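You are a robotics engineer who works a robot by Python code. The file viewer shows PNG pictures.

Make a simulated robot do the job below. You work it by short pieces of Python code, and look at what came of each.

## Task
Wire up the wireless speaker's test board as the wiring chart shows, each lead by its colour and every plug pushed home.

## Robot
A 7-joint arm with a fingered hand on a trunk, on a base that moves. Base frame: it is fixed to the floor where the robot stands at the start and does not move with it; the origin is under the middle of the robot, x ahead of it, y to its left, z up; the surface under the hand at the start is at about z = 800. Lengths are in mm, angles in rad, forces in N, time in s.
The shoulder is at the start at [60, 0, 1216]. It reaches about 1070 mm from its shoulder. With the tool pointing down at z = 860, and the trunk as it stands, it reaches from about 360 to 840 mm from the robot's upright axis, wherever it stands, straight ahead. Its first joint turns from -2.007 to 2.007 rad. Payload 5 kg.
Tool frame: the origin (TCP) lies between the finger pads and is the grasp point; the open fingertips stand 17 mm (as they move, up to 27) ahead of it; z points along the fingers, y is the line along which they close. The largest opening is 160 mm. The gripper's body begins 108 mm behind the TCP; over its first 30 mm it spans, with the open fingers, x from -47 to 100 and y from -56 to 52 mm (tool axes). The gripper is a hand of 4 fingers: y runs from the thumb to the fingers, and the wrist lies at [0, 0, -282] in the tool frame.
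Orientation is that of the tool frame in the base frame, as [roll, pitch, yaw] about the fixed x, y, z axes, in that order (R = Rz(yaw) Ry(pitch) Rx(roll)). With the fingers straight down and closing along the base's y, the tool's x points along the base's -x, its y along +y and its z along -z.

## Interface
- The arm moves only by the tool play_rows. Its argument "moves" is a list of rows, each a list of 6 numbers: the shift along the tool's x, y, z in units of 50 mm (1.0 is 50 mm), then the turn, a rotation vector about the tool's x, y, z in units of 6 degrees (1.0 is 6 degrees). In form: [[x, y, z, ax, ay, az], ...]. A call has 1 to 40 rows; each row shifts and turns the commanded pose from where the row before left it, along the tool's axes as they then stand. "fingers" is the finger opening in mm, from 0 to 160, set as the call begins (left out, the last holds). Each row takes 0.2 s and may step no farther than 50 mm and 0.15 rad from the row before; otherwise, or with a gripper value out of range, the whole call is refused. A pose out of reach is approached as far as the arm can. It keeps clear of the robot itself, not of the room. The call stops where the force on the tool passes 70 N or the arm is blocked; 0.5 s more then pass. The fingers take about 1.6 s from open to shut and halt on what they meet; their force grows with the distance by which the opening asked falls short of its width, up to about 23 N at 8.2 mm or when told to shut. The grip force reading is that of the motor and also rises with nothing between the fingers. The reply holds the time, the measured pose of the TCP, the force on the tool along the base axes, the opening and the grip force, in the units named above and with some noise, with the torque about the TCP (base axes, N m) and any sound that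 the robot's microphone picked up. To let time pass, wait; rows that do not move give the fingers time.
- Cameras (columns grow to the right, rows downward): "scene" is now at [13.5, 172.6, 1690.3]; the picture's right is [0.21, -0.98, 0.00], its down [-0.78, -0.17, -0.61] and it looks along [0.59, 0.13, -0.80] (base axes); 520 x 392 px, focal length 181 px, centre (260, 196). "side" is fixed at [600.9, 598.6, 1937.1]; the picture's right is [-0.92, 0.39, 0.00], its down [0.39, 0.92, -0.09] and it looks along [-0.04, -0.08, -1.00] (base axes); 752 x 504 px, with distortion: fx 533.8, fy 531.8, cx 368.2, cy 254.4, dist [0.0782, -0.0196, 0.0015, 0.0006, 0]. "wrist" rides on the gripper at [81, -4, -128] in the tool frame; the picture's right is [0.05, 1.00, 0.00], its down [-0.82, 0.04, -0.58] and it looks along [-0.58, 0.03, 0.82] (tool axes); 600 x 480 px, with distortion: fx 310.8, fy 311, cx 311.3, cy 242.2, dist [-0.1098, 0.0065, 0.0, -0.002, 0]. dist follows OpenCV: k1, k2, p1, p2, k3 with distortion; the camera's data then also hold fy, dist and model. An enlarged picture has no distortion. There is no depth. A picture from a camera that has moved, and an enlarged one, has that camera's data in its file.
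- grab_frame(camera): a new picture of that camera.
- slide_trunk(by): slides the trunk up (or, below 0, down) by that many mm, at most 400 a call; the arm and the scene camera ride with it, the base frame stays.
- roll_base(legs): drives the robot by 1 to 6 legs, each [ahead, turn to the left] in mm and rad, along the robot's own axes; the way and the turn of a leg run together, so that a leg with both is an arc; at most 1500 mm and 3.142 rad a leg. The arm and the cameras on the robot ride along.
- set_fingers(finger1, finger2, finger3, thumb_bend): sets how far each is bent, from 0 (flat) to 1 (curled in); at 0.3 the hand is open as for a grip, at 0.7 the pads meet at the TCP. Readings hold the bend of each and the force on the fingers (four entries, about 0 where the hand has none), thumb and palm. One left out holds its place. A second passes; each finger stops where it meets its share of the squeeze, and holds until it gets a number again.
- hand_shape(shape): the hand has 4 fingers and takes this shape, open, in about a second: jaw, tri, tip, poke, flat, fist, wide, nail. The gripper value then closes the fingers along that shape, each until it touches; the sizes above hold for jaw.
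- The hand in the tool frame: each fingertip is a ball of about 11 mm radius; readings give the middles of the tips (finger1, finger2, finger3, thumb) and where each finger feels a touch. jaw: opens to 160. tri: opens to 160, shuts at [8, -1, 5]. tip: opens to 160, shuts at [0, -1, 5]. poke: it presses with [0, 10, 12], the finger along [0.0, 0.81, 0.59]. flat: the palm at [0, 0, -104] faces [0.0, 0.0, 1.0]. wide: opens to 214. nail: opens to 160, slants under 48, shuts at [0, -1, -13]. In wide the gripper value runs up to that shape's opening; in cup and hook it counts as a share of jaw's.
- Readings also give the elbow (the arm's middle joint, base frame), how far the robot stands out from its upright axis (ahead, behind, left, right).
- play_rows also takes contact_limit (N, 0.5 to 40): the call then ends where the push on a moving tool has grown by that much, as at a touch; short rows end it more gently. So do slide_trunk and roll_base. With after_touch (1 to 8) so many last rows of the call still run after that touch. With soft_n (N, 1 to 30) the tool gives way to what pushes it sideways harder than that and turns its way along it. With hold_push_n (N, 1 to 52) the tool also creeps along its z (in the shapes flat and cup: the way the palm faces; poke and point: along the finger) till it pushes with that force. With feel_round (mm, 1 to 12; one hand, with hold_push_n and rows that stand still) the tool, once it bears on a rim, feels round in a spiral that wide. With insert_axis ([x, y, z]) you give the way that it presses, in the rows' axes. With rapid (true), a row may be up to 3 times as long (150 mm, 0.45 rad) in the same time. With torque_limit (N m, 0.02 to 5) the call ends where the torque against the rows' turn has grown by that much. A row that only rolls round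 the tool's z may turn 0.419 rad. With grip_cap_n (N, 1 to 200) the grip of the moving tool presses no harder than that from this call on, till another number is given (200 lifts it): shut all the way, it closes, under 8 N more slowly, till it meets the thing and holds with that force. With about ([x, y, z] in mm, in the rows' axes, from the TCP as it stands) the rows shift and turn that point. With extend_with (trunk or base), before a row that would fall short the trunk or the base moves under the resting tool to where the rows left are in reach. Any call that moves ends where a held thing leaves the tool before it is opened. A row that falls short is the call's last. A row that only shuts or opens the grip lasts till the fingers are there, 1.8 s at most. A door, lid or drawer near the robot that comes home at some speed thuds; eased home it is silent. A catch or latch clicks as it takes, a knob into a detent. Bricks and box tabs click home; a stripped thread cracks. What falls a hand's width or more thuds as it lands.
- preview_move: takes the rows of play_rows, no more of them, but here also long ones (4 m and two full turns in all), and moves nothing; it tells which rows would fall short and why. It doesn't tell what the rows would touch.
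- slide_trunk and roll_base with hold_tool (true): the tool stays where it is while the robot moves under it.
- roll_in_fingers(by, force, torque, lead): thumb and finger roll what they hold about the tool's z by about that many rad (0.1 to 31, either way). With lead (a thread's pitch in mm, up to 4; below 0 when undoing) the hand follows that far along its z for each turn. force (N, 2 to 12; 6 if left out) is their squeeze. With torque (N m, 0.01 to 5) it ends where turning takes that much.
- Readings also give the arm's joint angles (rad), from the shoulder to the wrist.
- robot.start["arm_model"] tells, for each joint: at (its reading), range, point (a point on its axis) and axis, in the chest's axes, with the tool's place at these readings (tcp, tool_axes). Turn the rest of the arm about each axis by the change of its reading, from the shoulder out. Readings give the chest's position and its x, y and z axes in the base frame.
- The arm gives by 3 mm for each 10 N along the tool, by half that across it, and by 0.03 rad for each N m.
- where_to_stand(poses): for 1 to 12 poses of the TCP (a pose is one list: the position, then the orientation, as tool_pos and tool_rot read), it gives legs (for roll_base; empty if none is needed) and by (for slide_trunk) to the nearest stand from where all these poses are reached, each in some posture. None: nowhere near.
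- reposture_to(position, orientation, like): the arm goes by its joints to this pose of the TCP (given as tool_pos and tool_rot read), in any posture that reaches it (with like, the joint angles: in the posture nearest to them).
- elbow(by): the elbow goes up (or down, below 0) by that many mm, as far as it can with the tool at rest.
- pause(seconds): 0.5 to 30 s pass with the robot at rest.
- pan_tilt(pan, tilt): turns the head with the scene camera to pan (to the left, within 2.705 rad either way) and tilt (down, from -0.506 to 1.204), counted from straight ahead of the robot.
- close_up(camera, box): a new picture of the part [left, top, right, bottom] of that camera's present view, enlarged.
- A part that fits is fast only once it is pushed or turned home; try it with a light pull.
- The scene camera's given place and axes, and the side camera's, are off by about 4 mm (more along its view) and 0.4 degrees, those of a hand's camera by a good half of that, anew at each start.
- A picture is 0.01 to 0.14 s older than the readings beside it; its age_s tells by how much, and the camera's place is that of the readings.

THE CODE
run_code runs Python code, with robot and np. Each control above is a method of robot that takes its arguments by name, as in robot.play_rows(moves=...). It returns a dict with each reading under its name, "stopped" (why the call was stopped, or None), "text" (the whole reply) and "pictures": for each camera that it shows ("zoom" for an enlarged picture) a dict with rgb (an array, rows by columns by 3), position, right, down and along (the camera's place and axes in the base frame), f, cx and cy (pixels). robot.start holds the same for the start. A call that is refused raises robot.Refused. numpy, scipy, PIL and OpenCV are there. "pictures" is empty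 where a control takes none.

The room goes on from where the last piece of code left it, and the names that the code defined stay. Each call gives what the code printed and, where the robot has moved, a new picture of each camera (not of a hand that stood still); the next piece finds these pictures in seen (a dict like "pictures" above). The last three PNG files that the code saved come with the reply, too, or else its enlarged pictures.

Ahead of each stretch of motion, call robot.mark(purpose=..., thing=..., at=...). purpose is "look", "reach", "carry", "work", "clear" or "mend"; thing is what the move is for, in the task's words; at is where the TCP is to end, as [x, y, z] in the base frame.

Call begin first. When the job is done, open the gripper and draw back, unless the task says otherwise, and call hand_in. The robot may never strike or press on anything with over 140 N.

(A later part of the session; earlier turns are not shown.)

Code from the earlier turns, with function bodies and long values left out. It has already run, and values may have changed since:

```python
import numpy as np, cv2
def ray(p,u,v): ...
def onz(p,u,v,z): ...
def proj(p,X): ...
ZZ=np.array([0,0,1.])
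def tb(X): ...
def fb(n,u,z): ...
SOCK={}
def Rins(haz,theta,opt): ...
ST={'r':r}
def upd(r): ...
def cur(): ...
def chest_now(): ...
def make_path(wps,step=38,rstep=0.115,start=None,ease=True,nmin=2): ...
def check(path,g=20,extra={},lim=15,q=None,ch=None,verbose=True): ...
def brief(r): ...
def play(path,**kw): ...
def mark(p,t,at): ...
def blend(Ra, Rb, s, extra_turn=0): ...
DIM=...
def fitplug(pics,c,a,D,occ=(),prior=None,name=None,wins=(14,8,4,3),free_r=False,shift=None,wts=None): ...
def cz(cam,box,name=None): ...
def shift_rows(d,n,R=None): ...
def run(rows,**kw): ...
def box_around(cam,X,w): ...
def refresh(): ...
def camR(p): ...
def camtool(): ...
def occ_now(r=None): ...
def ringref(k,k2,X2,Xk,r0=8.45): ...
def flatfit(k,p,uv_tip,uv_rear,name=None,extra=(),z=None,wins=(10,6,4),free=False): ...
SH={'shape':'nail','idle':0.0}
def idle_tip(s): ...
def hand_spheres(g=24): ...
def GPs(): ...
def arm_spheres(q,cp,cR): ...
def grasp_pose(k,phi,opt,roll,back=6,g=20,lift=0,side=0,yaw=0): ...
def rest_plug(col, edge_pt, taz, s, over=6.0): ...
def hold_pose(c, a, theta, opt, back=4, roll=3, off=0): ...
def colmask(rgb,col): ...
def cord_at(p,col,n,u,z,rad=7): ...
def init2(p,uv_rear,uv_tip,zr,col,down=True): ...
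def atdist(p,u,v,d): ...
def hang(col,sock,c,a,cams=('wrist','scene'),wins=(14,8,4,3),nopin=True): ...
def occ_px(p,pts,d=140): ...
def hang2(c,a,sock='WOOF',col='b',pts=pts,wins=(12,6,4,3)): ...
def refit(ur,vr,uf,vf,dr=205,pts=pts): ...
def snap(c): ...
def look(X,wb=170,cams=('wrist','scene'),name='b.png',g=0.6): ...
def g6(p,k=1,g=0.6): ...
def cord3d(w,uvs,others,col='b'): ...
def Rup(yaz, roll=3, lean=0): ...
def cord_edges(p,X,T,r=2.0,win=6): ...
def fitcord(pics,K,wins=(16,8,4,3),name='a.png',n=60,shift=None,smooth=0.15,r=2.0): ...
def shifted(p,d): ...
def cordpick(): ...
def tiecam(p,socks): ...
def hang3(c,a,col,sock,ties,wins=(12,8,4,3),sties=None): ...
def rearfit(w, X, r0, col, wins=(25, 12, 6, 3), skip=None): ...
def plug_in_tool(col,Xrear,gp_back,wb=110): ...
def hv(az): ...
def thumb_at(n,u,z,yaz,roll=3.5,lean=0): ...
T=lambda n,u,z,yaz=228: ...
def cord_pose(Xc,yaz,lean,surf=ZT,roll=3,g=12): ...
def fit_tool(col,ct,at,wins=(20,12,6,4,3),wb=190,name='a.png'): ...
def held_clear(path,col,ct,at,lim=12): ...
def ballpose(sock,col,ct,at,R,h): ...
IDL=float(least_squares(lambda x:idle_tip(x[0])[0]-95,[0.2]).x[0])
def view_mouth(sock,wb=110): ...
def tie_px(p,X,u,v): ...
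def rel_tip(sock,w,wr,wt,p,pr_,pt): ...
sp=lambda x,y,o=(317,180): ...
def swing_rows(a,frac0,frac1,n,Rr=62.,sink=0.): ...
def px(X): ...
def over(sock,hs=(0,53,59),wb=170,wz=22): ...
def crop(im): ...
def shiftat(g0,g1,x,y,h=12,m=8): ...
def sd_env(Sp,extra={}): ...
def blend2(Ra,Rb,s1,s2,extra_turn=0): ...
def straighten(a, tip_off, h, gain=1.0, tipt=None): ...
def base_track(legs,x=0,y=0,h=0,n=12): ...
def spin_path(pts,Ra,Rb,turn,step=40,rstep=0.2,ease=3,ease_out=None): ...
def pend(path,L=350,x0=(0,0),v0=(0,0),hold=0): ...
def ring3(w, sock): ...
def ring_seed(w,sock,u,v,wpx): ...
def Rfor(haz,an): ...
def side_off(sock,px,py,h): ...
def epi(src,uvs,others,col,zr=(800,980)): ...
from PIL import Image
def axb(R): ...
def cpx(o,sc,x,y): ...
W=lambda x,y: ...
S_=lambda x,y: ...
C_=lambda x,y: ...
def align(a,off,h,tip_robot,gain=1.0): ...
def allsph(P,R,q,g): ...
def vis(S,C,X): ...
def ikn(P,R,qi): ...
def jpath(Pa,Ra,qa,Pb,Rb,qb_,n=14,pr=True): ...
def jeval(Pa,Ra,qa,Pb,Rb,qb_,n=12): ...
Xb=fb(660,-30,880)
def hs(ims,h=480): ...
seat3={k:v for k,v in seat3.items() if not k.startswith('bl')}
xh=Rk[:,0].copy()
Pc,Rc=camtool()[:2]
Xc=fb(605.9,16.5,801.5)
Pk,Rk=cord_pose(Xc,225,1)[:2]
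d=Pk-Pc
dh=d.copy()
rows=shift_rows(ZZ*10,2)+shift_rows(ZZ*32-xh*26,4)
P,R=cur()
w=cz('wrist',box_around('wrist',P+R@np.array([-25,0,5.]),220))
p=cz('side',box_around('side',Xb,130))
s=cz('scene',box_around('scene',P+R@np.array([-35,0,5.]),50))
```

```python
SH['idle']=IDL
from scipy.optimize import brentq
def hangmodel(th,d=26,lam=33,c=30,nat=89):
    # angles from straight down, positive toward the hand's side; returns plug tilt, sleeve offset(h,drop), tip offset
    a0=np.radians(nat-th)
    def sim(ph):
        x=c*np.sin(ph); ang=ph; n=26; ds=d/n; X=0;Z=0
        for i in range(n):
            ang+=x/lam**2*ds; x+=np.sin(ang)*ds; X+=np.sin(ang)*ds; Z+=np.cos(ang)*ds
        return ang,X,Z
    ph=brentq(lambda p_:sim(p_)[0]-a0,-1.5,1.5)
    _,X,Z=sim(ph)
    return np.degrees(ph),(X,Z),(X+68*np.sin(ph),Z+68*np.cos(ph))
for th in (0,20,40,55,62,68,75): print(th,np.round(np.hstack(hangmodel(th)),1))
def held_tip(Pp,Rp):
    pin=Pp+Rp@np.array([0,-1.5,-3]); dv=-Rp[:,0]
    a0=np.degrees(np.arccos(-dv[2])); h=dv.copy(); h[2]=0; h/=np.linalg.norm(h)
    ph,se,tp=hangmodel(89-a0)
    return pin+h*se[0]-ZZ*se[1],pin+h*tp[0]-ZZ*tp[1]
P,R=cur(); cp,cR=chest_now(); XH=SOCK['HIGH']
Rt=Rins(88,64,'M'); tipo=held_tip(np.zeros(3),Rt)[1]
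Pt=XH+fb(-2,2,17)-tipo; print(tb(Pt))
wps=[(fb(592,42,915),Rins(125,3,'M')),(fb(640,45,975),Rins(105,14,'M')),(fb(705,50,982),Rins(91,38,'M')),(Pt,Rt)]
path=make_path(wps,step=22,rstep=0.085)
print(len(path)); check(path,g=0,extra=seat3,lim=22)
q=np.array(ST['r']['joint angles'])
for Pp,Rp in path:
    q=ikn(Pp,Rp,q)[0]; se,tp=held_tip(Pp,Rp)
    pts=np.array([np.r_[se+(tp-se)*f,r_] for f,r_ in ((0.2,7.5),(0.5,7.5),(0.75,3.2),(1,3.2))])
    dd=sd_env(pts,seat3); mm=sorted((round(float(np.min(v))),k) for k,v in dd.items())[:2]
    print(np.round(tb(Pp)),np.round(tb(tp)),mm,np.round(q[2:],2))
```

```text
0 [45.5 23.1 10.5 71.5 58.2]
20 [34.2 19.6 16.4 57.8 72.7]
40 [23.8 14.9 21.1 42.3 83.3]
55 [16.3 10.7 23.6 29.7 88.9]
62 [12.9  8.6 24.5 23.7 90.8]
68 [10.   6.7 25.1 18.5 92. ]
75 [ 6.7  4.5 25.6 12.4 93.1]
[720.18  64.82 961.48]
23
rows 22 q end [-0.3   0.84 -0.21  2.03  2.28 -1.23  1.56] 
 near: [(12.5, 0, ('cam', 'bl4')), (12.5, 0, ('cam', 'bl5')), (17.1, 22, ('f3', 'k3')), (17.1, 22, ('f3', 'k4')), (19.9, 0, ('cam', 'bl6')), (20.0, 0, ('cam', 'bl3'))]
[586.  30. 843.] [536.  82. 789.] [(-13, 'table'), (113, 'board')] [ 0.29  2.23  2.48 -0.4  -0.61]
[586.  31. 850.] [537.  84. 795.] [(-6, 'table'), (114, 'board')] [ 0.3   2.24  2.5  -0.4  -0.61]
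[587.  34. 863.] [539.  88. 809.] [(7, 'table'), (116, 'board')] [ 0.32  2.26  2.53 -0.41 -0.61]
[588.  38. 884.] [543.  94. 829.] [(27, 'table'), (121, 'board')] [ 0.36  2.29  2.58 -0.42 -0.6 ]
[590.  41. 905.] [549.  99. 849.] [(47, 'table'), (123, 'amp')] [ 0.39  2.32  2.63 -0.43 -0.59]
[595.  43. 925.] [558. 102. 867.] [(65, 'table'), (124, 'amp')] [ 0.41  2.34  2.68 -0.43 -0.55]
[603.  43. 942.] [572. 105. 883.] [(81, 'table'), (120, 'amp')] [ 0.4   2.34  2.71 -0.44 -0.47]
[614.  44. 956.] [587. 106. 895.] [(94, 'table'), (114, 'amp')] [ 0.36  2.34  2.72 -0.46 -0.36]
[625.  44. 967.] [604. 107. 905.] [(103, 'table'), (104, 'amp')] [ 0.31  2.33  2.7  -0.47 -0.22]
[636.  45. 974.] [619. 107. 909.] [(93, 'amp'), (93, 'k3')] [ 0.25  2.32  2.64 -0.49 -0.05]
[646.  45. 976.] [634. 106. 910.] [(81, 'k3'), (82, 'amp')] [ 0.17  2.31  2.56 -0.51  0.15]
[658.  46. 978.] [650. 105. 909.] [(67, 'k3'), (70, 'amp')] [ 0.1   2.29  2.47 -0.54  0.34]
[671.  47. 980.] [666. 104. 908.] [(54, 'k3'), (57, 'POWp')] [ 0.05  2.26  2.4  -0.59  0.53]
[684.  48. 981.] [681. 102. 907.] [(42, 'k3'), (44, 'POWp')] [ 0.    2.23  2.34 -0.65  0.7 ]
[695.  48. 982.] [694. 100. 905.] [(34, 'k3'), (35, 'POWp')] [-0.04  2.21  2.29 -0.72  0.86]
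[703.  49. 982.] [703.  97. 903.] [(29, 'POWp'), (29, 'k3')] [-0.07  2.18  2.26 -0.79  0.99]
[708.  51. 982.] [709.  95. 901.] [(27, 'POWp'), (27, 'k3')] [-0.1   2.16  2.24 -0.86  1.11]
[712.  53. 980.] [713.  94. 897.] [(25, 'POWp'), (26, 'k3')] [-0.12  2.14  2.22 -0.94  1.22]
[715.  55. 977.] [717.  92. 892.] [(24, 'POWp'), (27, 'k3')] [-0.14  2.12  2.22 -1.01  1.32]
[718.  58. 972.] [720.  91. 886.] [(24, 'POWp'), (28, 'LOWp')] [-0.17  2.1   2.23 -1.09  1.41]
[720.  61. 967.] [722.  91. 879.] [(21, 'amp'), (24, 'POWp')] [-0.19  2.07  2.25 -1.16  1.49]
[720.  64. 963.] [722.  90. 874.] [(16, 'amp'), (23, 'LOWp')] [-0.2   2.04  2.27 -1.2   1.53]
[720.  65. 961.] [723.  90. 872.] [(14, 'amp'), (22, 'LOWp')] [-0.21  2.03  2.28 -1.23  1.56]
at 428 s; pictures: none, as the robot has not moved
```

```python
wps=[(fb(592,42,915),Rins(125,6,'M')),(fb(640,45,975),Rins(105,18,'M')),(fb(705,50,982),Rins(91,40,'M')),(Pt,Rt)]
path=make_path(wps,step=22,rstep=0.085)
check(path,g=0,extra=seat3,lim=22)
mark('carry','red lead, plug to amplifier HIGH',Pt)
r=play(path)
Xp=XH+ZZ*35
w=cz('wrist',box_around('wrist',Xp,170)); p=cz('side',box_around('side',Xp,110)); s=cz('scene',box_around('scene',Xp,80))
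ST['pics']=[w,p,s]
for im,nm in zip((w,p,s),'abc'):
    Image.fromarray(g6(im)).save(nm+'.png')
```

```text
rows 21 q end [-0.36  0.85 -0.28  2.03  2.3  -1.18  1.52] 
 near: [(12.5, 0, ('cam', 'bl4')), (12.5, 0, ('cam', 'bl5')), (17.1, 21, ('f3', 'k3')), (17.1, 21, ('f3', 'k4')), (19.9, 0, ('cam', 'bl6')), (20.0, 0, ('cam', 'bl3'))]
t 433.0 stop None | pos [720.88  64.93 960.1 ] F [ 0.11  0.28 -0.5 ] M [0.01, -0.02, 0.02] gap 0.0 gf 16.0 [0.0, 0.0, 0.0, 0.0, 0.0, 0.0]
  tips [[29.7, 94.5, 4.8], [0.1, 8.0, -9.9], [-29.8, 94.9, 4.2], [-0.5, -11.6, -13.3]] q [-0.293, 0.84, -0.197, 2.032, 2.276, -1.23, 1.56] chest z 1218.6
   ["joints allow a turn about the tool's z of: [2.094, -5.411]"]
  err [ 0.7   0.11 -1.38] [0.34 0.   0.26]
at 433 s; pictures: scene, wrist, side, a.png, b.png, c.png
```

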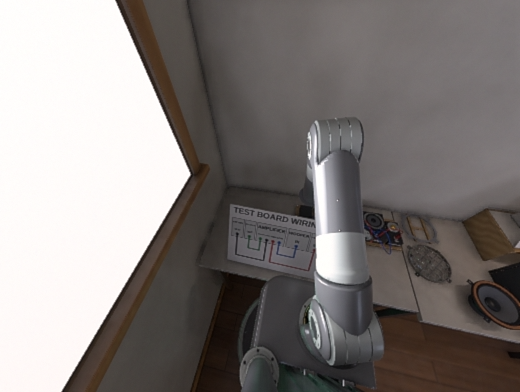

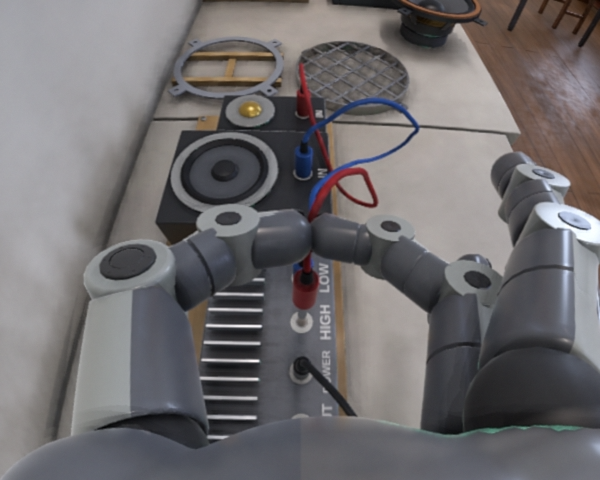

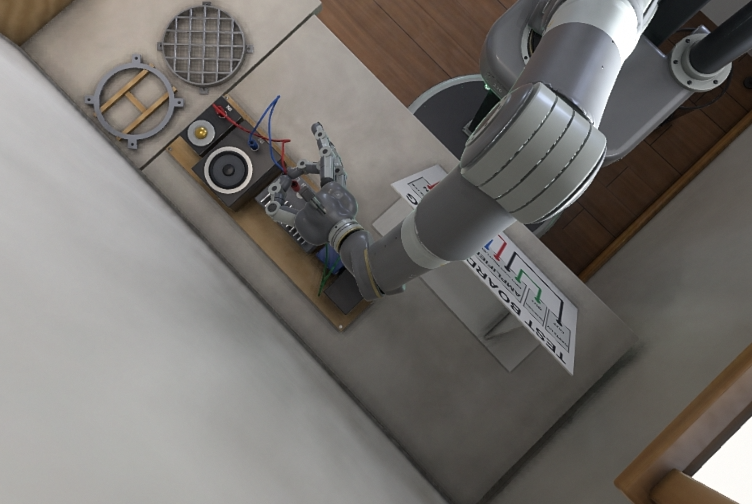

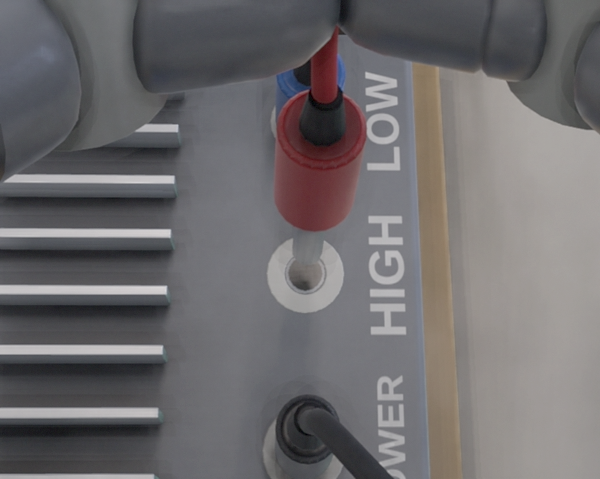

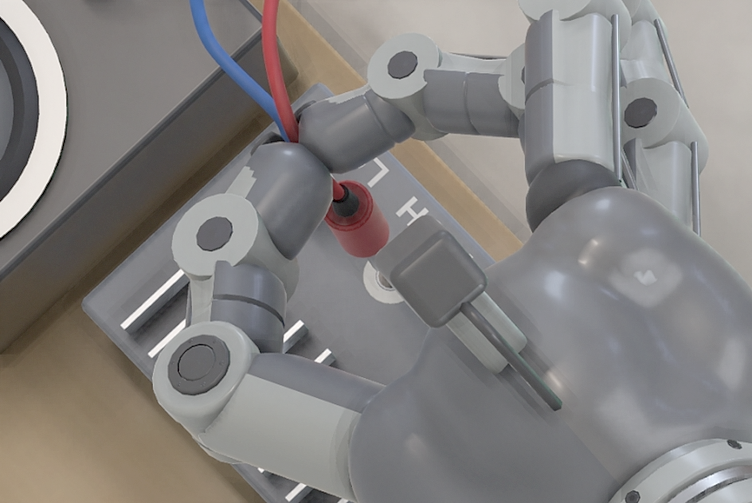

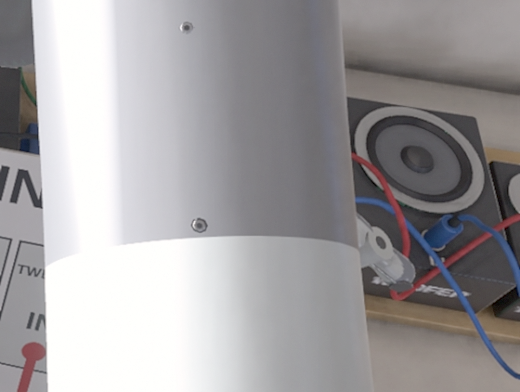

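```python
w0=ST['pics'][0]
Xm=onz(w0,312,195,880)
w=cz('wrist',box_around('wrist',Xm,100))
u_,v_=proj(w,onz(w0,305,275,854.8)); 
Xw=ring_seed(w,'HIGH',u_,v_,77*1.7)
P,R=cur(); se,tp=held_tip(P,R); a=(tp-se)/68; c=se+24*a
# start from picked points
rear_ray=ray(w0,322,130); 
def at_depth(cam,u,v,width_px,D): 
    o_,d_=ray(cam,u,v); return o_+d_*(cam['f']*D/width_px)/(d_@np.array(cam['along']))
rear=at_depth(w0,322,130,89,14.9); o_,d_=ray(w0,307.5,253)
b_=(o_-rear)@d_; t_=-b_+np.sqrt(b_**2-((o_-rear)@(o_-rear)-57**2)); tip=o_+t_*d_
a=(tip-rear)/57; c=rear+14*a; print(tb(c+44*a-Xw),tb(a))
o=fitplug([w],c,a,DIM['r'],occ=(),name='a.png',wins=(12,8,5,3))
c,a=o; print('tip off',tb(c+44*a-Xw),'tilt',np.degrees(np.arccos(-a[2])), 'sleeve in tool',R.T@(c-24*a-camtool()[0]))
Image.fromarray(np.hstack([np.array(Image.open('a.png').convert('RGB'))[:479,:600],g6(w)[:479]])).resize((1800,719),Image.LANCZOS).save('a.png')
```

```text
ring [-1.55 -1.05 -0.96] 59 0.22
[-0.22 -1.3  10.94] [ 0.02  0.1  -0.99]
fit c [722.11  82.51 913.12] a [0.022, 0.102, -0.995] r 7.45 n 83 med res 0.26 shift 
tip off [ 0.05 -0.26 15.52] tilt 6.004608728971829 sleeve in tool [-27.25  -0.65  -1.66]
at 433 s; pictures: a.png
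```

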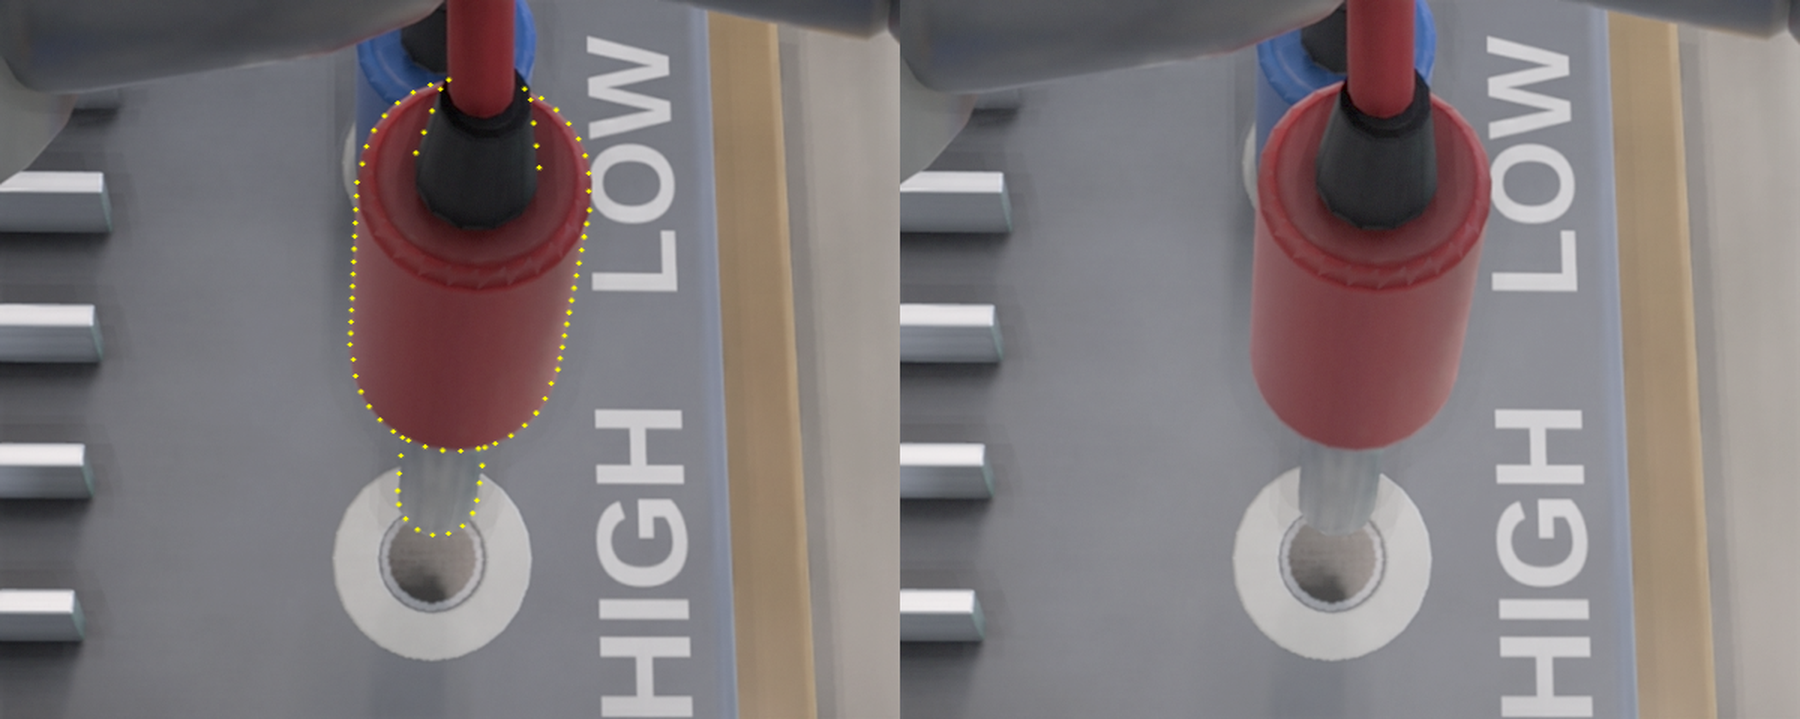

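```python
P,R=cur()
rows=shift_rows(fb(0,0.3,-18.5),5)+shift_rows(fb(1.3,7.5,-2.5),3)
mark('work','red lead, plug into amplifier HIGH',P+fb(1.3,7.8,-25))
r=run(rows,contact_limit=2.0)
w=cz('wrist',box_around('wrist',XH+ZZ*25,100)); p=cz('side',box_around('side',XH+ZZ*35,90))
ST['pics']=[w,p,None]
Image.fromarray(hs([g6(w),g6(p)],680)).save('a.png')
```

```text
t 435.3 stop None | pos [722.13  74.5  939.2 ] F [0.25 0.66 0.1 ] M [0.0, -0.03, 0.01] gap 0.0 gf 16.0 [0.1, 0.0, 0.1, 0.0, 0.0, 0.0]
  tips [[29.7, 94.5, 4.8], [0.1, 8.0, -9.9], [-29.8, 94.9, 4.2], [-0.5, -11.6, -13.3]] q [-0.305, 0.892, -0.194, 2.005, 2.283, -1.223, 1.583] chest z 1218.7
   ["joints allow a turn about the tool's z of: [1.92, -5.411]"]
at 435 s; pictures: scene, wrist, side, a.png
```

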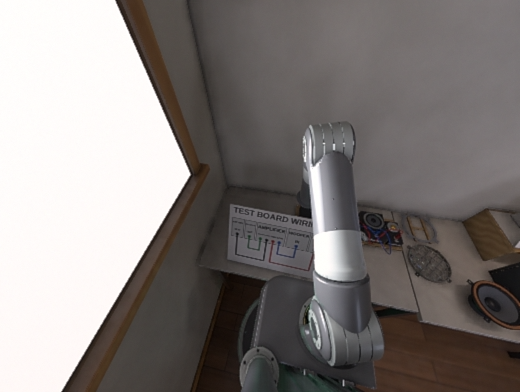

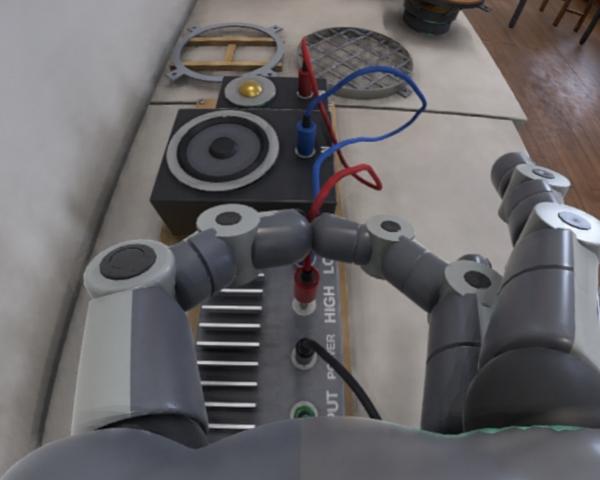

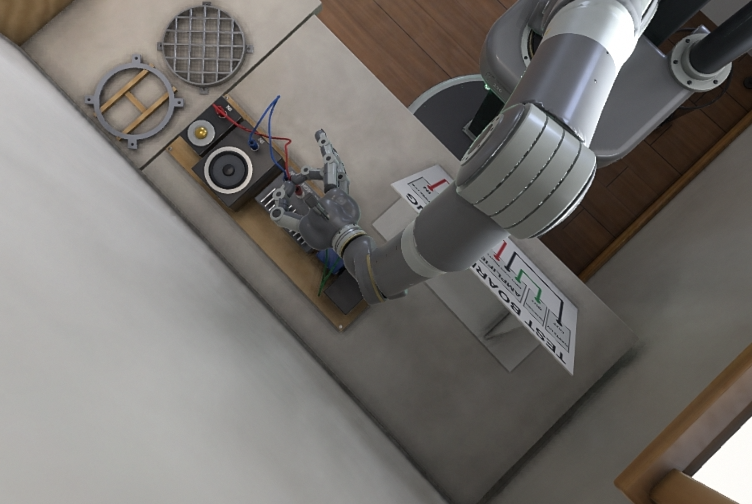

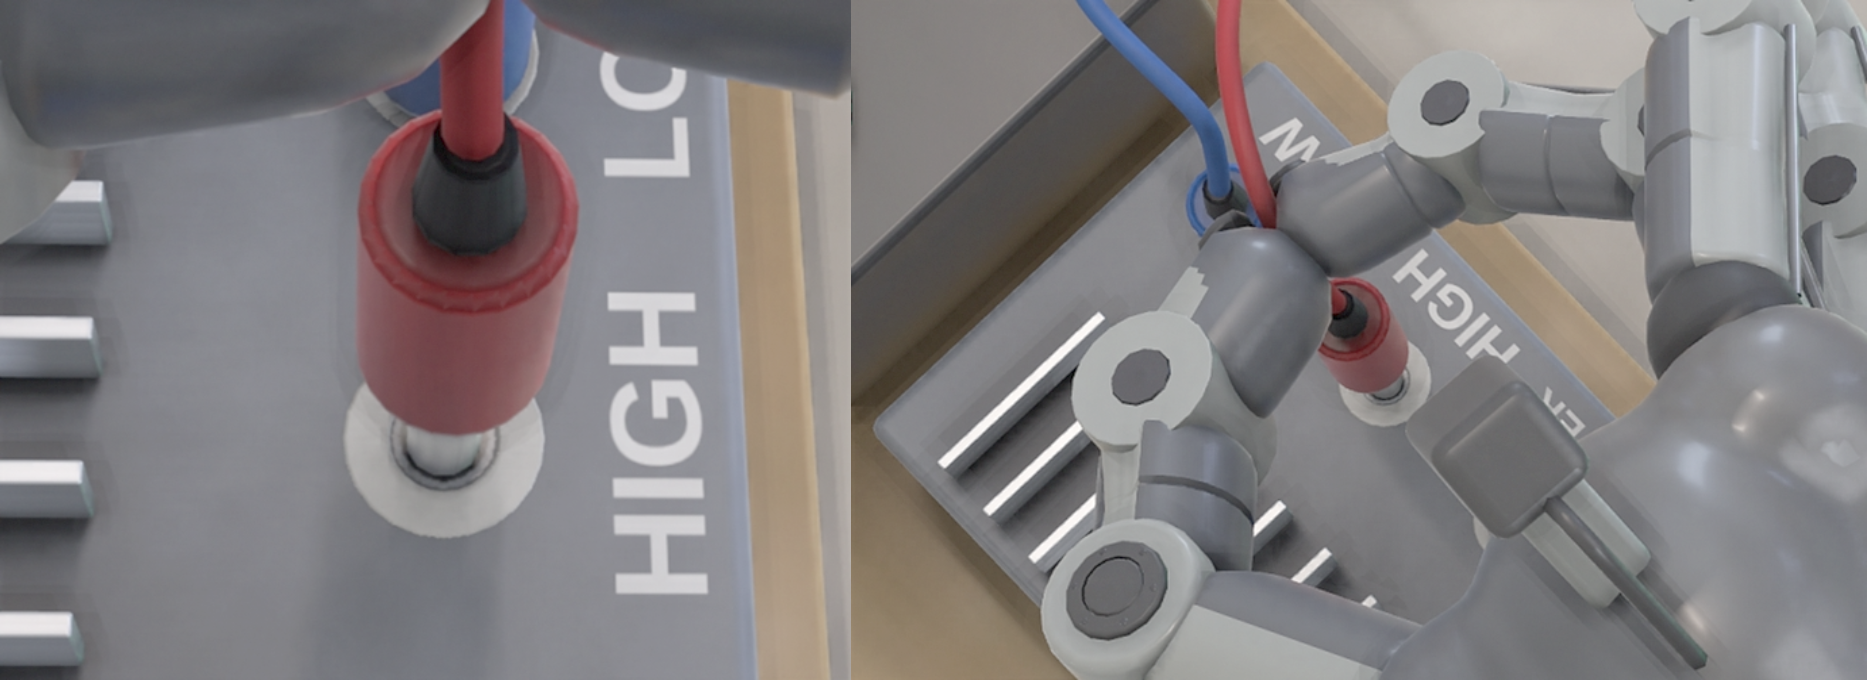

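```python
w,p,_=ST['pics']; k_=479/680
Xw=ring_seed(w,'HIGH',444*k_,441*k_,200*k_)
o=fitplug([w],Xw+ZZ*38,-ZZ,DIM['r'],occ=(),name='a.png',wins=(16,10,5,3))
c,a=o; P,R=cur(); print('tip off',tb(c+44*a-Xw),'a',tb(a),'sleeve in tool',R.T@(c-24*a-camtool()[0]))
```

```text
ring [-2.1   0.48  0.54] 33 0.22
fit c [722.39  88.81 893.99] a [0.004, 0.018, -1.0] r 7.45 n 82 med res 0.27 shift 
tip off [ 0.08  0.82 -5.34] a [ 0.    0.02 -1.  ] sleeve in tool [-26.97  -0.42  -0.68]
at 435 s; pictures: a.png
```

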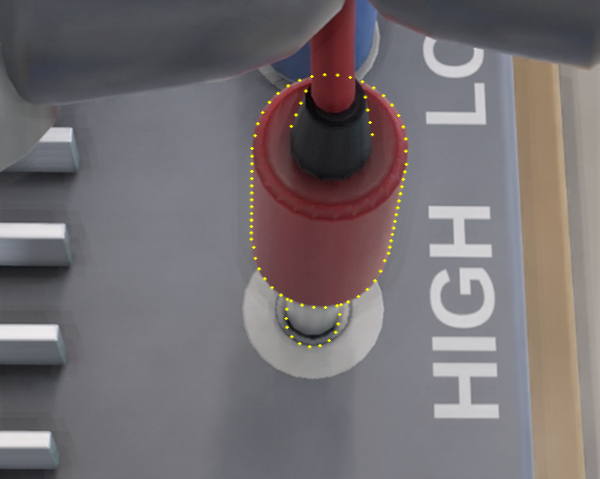

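```python
P,R=cur()
mark('work','red lead, plug into amplifier HIGH',P+fb(0,0,-5.5))
r=run(shift_rows(fb(0,0,-5.5),3),contact_limit=2.0)
w=cz('wrist',box_around('wrist',XH+ZZ*25,100))
Xw=ring_seed(w,'HIGH',*proj(w,Xw),200*k_)
o=fitplug([w],Xw+ZZ*35,-ZZ,DIM['r'],occ=(),name='a.png',wins=(16,10,5,3))
c,a=o; P,R=cur(); print('tip off',tb(c+44*a-Xw),'a',tb(a),'sleeve in tool',R.T@(c-24*a-camtool()[0]))
depth=-(c+44*a-Xw)[2]
if depth>7 and a[2]<-0.997:
    mark('reach','red lead, plug in amplifier HIGH',XH+ZZ*47)
    r=robot.hand_shape(shape='tip'); upd(r); brief(r); SH['shape']='tip'; SH['idle']=0
    w=cz('wrist',box_around('wrist',XH+ZZ*35,150)); p=cz('side',box_around('side',XH+ZZ*35,110))
    ST['pics']=[w,p,None]
    Image.fromarray(hs([g6(w),g6(p)],680)).save('b.png')
```

```text
t 436.9 stop stopped in row 3: the force on the tool changed by as much as was asked; the commanded pose now lies on the row's line, as far along as the tool got | pos [722.43  73.32 934.7 ] F [0.11 0.28 2.1 ] M [0.02, 0.01, -0.02] gap 0.0 gf 16.1 [0.1, 0.0, 0.0, 0.1, 0.0, 0.1]
  tips [[29.7, 94.5, 4.8], [0.1, 8.0, -9.9], [-29.8, 94.9, 4.2], [-0.5, -11.6, -13.3]] q [-0.305, 0.906, -0.194, 1.997, 2.283, -1.218, 1.587] chest z 1218.7
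   ["joints allow a turn about the tool's z of: [1.92, -5.411]", "stopped in row 3: the force on the tool changed by as much as was asked; the commanded pose now lies on the row's line, as far along as the tool got"]
ring [-1.22 -0.48 -0.65] 39 0.22
fit c [723.15  90.48 890.54] a [0.008, -0.051, -0.999] r 7.45 n 78 med res 0.45 shift 
tip off [ 0.13  0.39 -7.55] a [ 0.01 -0.05 -1.  ] sleeve in tool [-26.27   0.78  -5.24]
t 438.8 stop None | pos [722.47  73.41 934.4 ] F [0.09 0.82 0.8 ] M [0.01, -0.02, -0.01] gap 157.0 gf 0.0 [0.0, 0.0, 0.0, 0.0, 0.0, 0.0]
  tips [[30.0, 120.1, -11.3], [0.2, 83.5, 8.2], [-30.0, 119.6, -11.5], [-0.4, -89.4, 5.9]] q [-0.305, 0.906, -0.194, 1.997, 2.283, -1.218, 1.587] chest z 1218.7
at 439 s; pictures: scene, wrist, side, a.png, b.png
```

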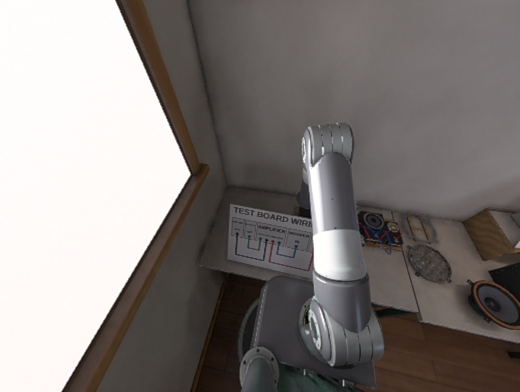

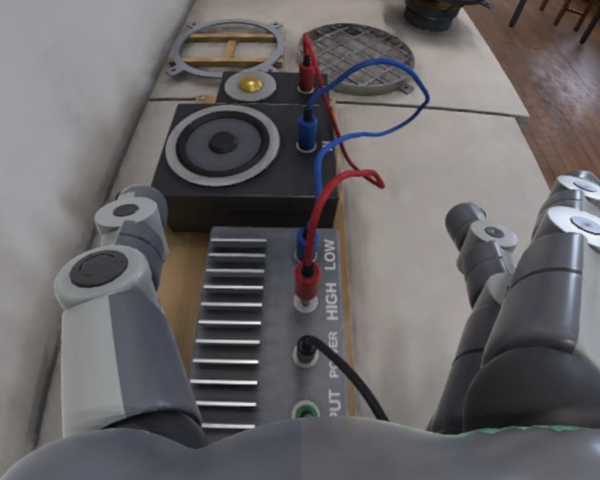

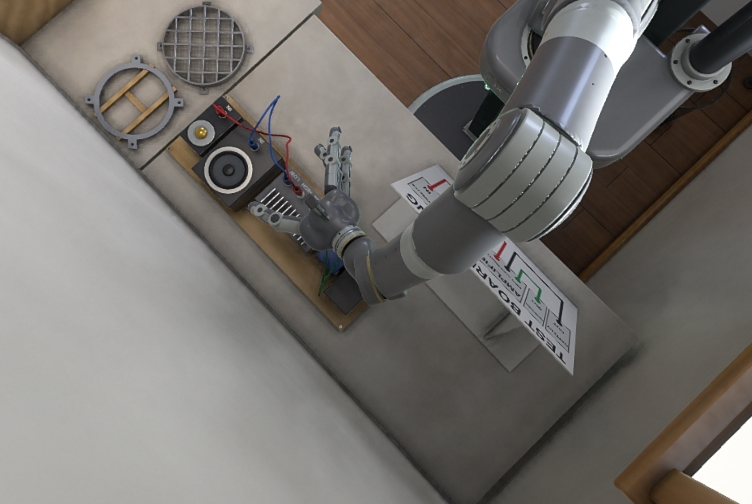

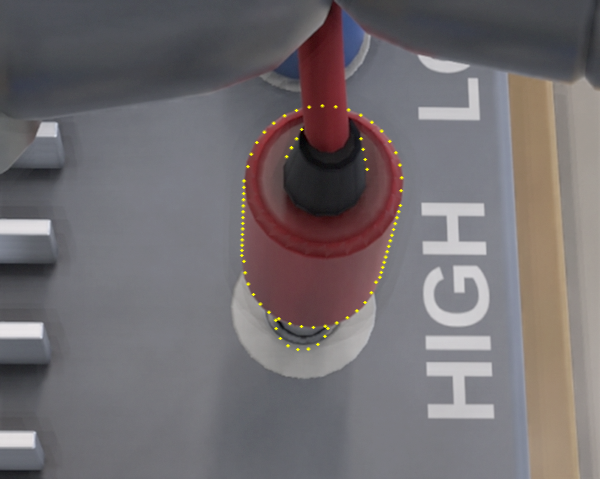

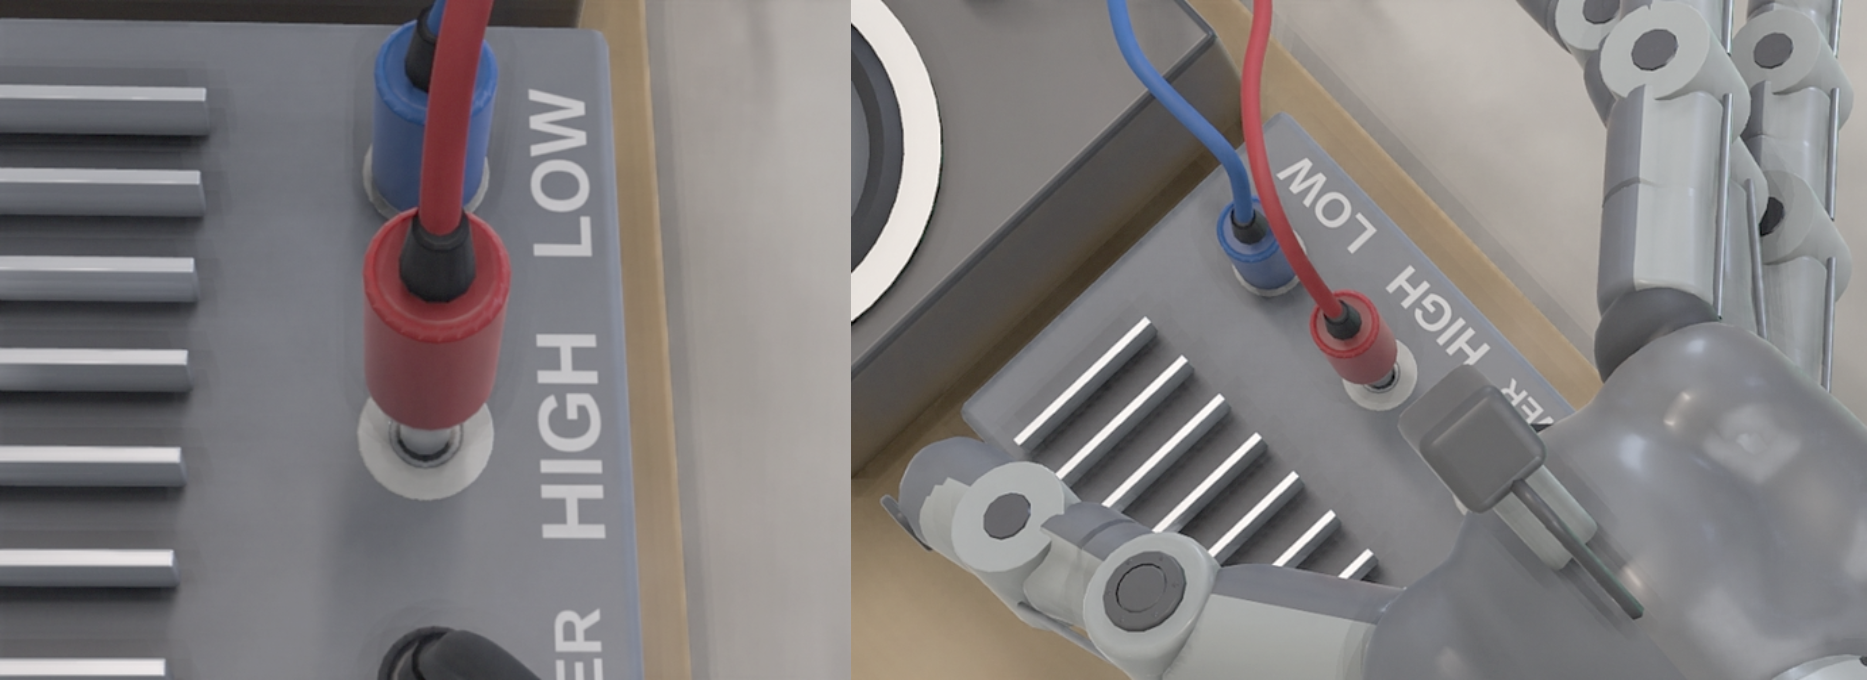

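```python
w=cz('wrist',box_around('wrist',XH+ZZ*25,100))
Xw=ring_seed(w,'HIGH',*proj(w,Xw),200*k_)
o=fitplug([w],Xw+ZZ*35.5,-ZZ,DIM['r'],occ=(),name='a.png',wins=(16,10,5,3))
c,a=o; P,R=cur(); Pc,Rc=camtool()[:2]; print('tip off',tb(c+44*a-Xw),'a',tb(a),tb(Pc-P))
print(GPs())
cp,cR=chest_now()
seat4=dict(seat3); 
Rg=Rins(96,22,'M'); G=c-a*7.5-(Pc-P)
Pg=G-Rg@GPs(); print(tb(G),tb(Pg))
path=make_path([(P+(Pg-P)*0.45+ZZ*8,blend(R,Rg,0.65)),(Pg,Rg)],step=12,rstep=0.09)
check(path+[(Pg-ZZ*h_,Rg) for h_ in (10,22,26)],g=26,extra=seat4,lim=14)
print([(np.round(tb(p_))) for p_,_ in path])
```

```text
ring [-1.11 -0.44 -0.44] 22 0.22
fit c [723.82  87.14 890.4 ] a [-0.009, 0.025, -1.0] r 7.45 n 82 med res 0.33 shift 
tip off [-0.06  0.35 -7.94] a [-0.01  0.02 -1.  ] [0.81 2.07 1.05]
[ 0.  -0.7  5. ]
[723.08  84.88 896.84] [722.19  86.67 901.48]
rows 14 q end [ 0.23  0.69  0.07  2.11  2.19 -0.54  0.86] 
 near: [(-2.7, 14, ('tips', 'fins')), (-0.9, 14, ('tips', 'amp')), (0.4, 14, ('dist', 'fins')), (2.2, 0, ('f3', 'k4')), (6.3, 14, ('palm', 'k3')), (6.3, 14, ('palm', 'k4')), (6.7, 0, ('f3', 'k3')), (8.2, 14, ('dist', 'amp')), (9.6, 14, ('knuck', 'fins')), (12.2, 14, ('pinch', 'fins')), (13.9, 0, ('pinch', 'k3')), (13.9, 0, ('pinch', 'k4'))]
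[array([722.,  73., 934.]), array([722.,  73., 934.]), array([722.,  74., 934.]), array([722.,  75., 934.]), array([722.,  76., 933.]), array([722.,  77., 931.]), array([722.,  78., 929.]), array([722.,  80., 927.]), array([722.,  82., 921.]), array([722.,  84., 912.]), array([722.,  86., 905.]), array([722.,  87., 901.])]
at 439 s; pictures: a.png
```

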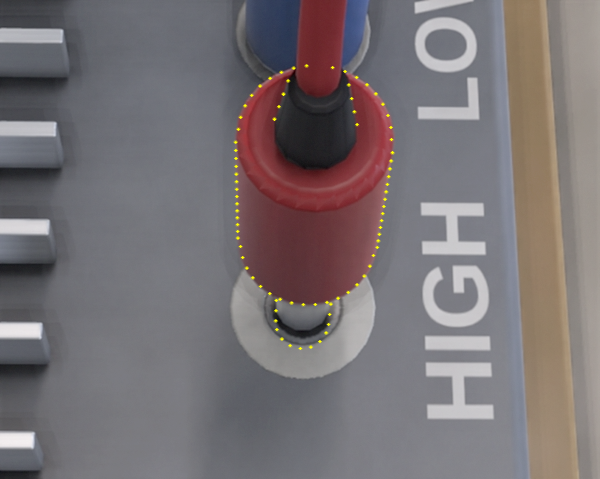

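```python
path=make_path([(P+(Pg-P)*0.35+ZZ*4,blend(R,Rg,0.55)),(Pg+ZZ*0.5,Rg)],step=12,rstep=0.09)
mark('reach','red lead, plug in amplifier HIGH',Pg)
r=play(path,fingers=27)
w=cz('wrist',box_around('wrist',XH+ZZ*40,130)); p=cz('side',box_around('side',XH+ZZ*35,110)); s=cz('scene',box_around('scene',XH+ZZ*35,60))
ST['pics']=[w,p,s]
Image.fromarray(g6(w)).resize((1200,958),Image.LANCZOS).save('a.png')
Image.fromarray(hs([g6(p),g6(s)],600)).save('b.png')
```

```text
t 441.5 stop None | pos [721.62  86.23 901.7 ] F [ 0.15 -0.16  0.6 ] M [0.0, 0.0, 0.0] gap 28.6 gf 0.1 [0.0, 0.0, 0.1, 0.1, 0.0, 0.0]
  tips [[29.7, 122.0, -13.0], [0.1, 19.5, 6.1], [-29.1, 121.4, -12.1], [0.0, -29.1, 3.8]] q [0.239, 0.627, 0.089, 2.122, 2.258, -0.588, 0.817] chest z 1218.7
   ["joints allow a turn about the tool's z of: [2.793, -4.189]"]
  err [-0.56 -0.44 -0.28] [-0.61 -0.2  -0.32]
at 441 s; pictures: scene, wrist, side, a.png, b.png
```

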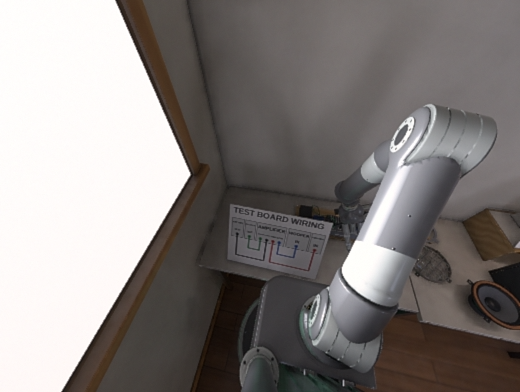

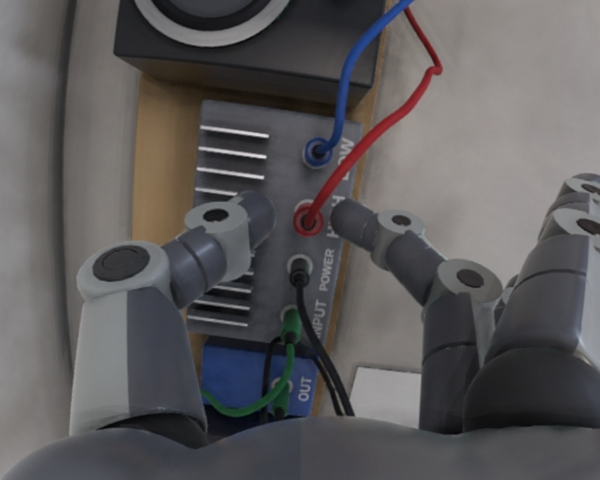

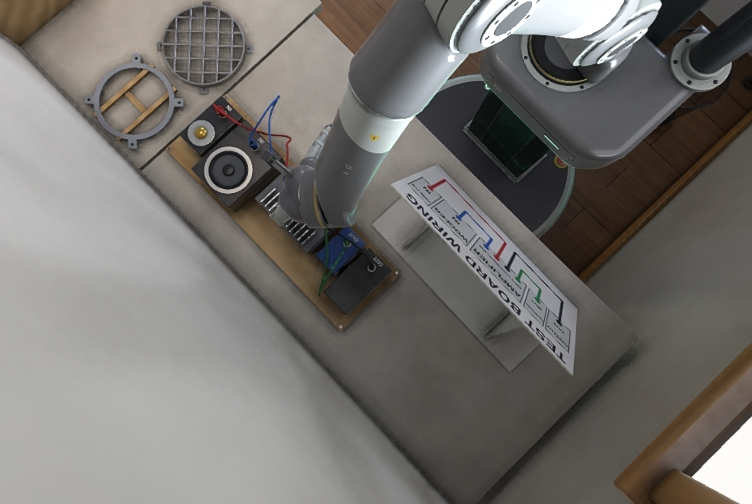

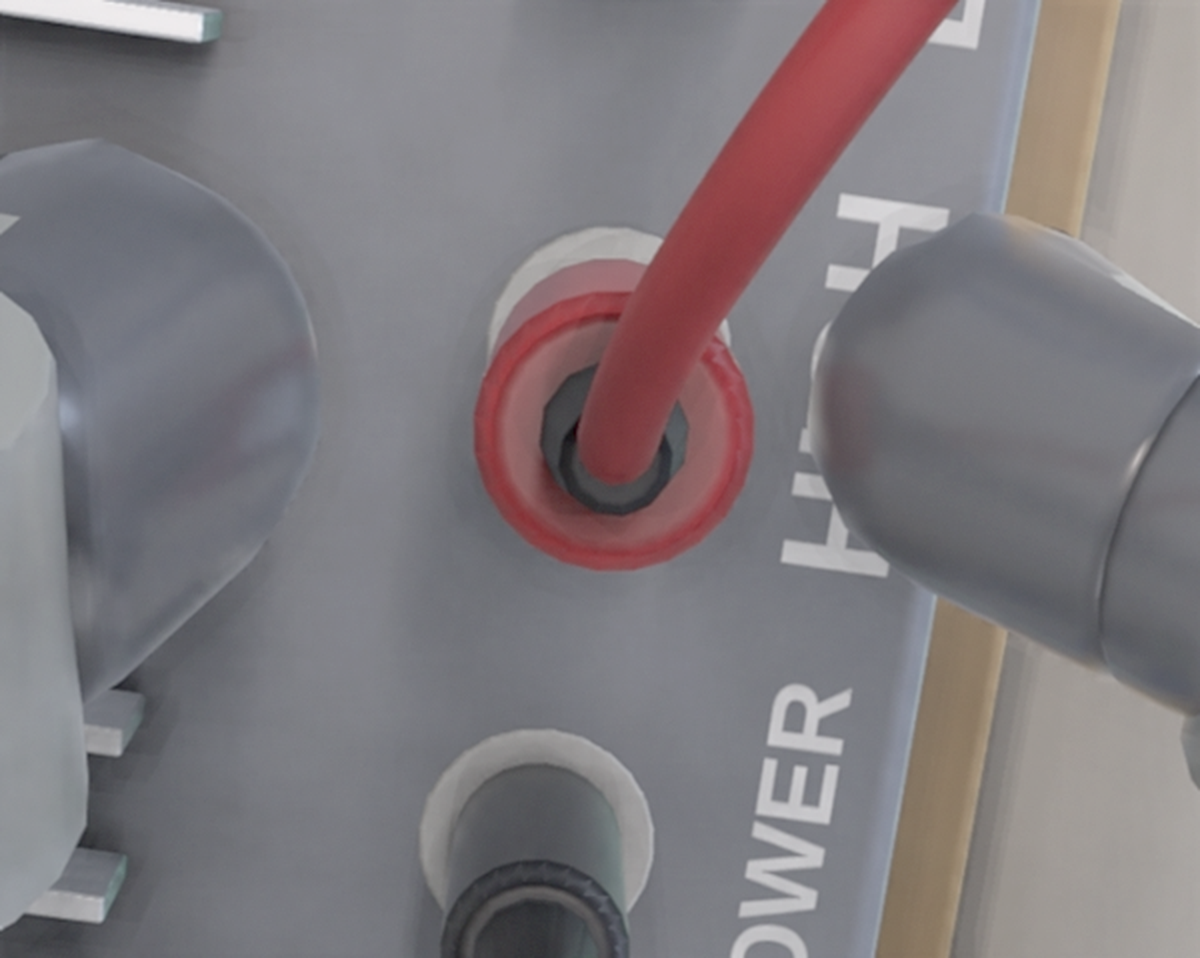

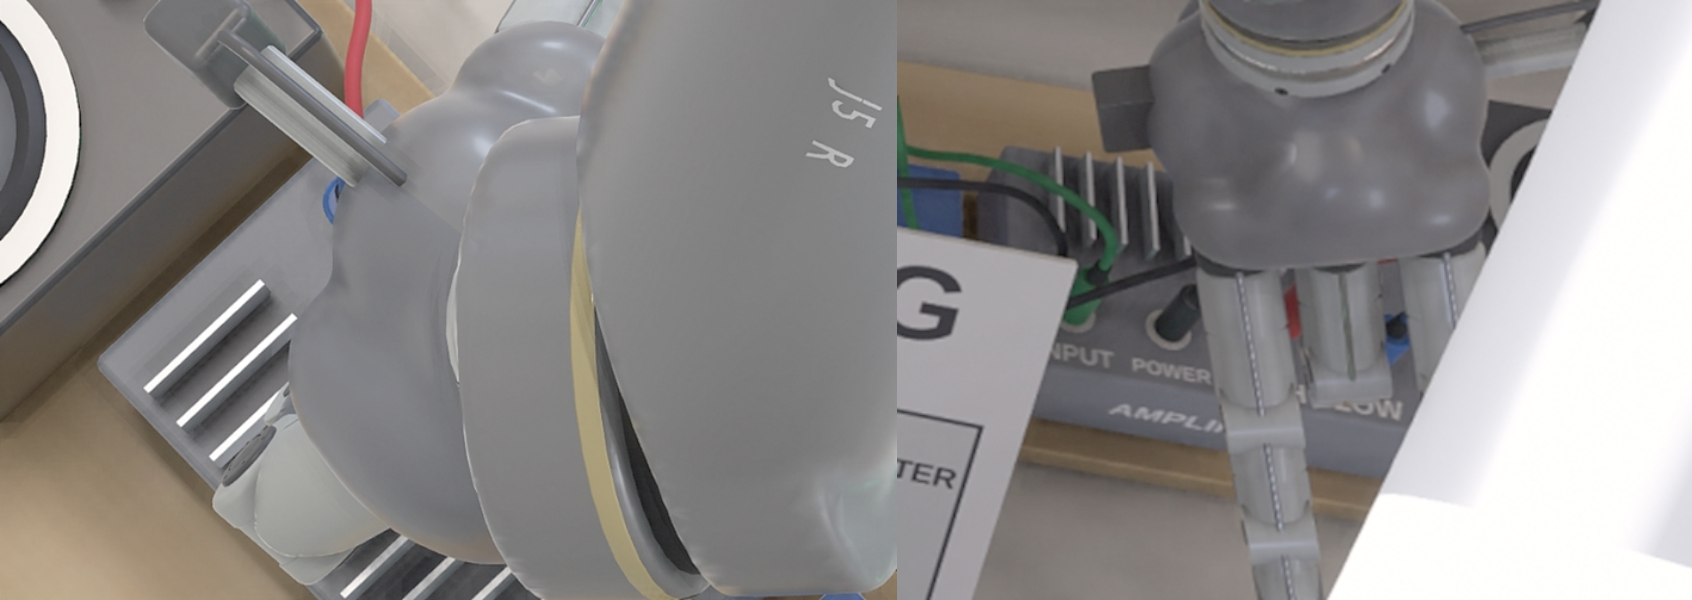

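```python
w=ST['pics'][0]
Xr=at_depth(w,614/2,431/2,279/2,14.9); print(tb(Xr))
o=plug_in_tool('r',Xr,6.5); print(o)
Pc,Rc=camtool()[:2]
for t_ in ST['r']['fingertips']: print(proj(w,Pc+Rc@np.array(t_))*2)
print(proj(w,Xr-ZZ*6.5)*2,proj(w,Pc+Rc@GPs())*2)
```

```text
[724.36  84.5  900.63]
rear [724.43  84.37 901.2 ] grip point - pads: board [ 0.89  0.41 -2.81] tool [-1.4 -0.9  2.5]
[ 0.69  0.7  -2.81]
[3417.16  186.71]
[997.15 419.94]
[2750.33 1113.19]
[102.67 400.6 ]
[613.09 412.69] [629.85 414.3 ]
at 441 s; pictures: b.png
```

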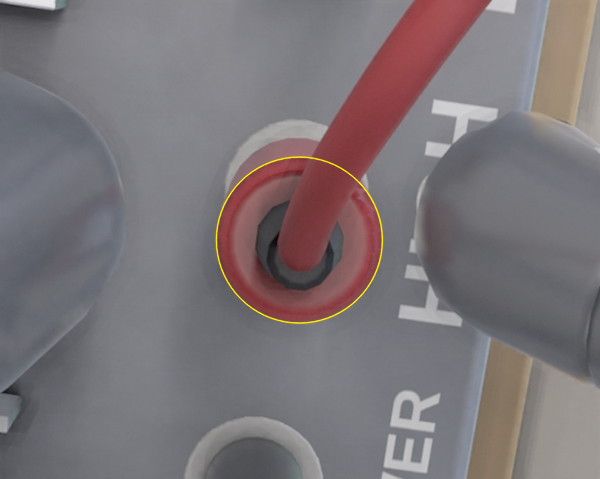

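```python
P,R=cur()
mark('reach','red lead, plug in amplifier HIGH',P+fb(0.8,0.9,-2))
r=run(shift_rows(fb(0.8,0.9,-2.0),2),fingers=20)
r=run([[0]*6],fingers=0,grip_cap_n=19)
w=cz('wrist',box_around('wrist',XH+ZZ*40,130))
ST['pics']=[w,None,None]
Image.fromarray(g6(w)).resize((1200,958),Image.LANCZOS).save('a.png')
```

```text
t 442.3 stop None | pos [722.36  87.34 899.  ] F [-0.67 -0.07 -0.8 ] M [0.02, 0.0, 0.0] gap 20.5 gf 0.0 [0.0, 0.0, 0.0, 0.0, 0.0, 0.1]
  tips [[29.7, 122.0, -13.0], [0.1, 19.5, 6.1], [-29.0, 123.7, -14.6], [-0.1, -23.0, 4.0]] q [0.234, 0.632, 0.086, 2.121, 2.253, -0.585, 0.824] chest z 1218.7
   ["joints allow a turn about the tool's z of: [2.793, -4.189]"]
t 443.6 stop None | pos [722.21  86.65 898.5 ] F [-0.5   0.08 -0.5 ] M [0.0, 0.03, 0.01] gap 9.6 gf 19.1 [0.0, 17.6, 0.0, 0.0, 17.9, 0.1]
  tips [[30.7, 109.3, -1.9], [-1.0, 15.2, 6.1], [-29.7, 112.9, -5.4], [-0.1, -16.4, 4.2]] q [0.234, 0.635, 0.086, 2.121, 2.251, -0.585, 0.826] chest z 1218.7
   ['mean force: [0.31, 0.03, 0.34]', 'touch: [-, [-0.8, 7.9, 5.9], -, [-0.3, -5.8, 4.0]]', "joints allow a turn about the tool's z of: [2.793, -4.189]"]
at 444 s; pictures: scene, wrist, side, a.png
```

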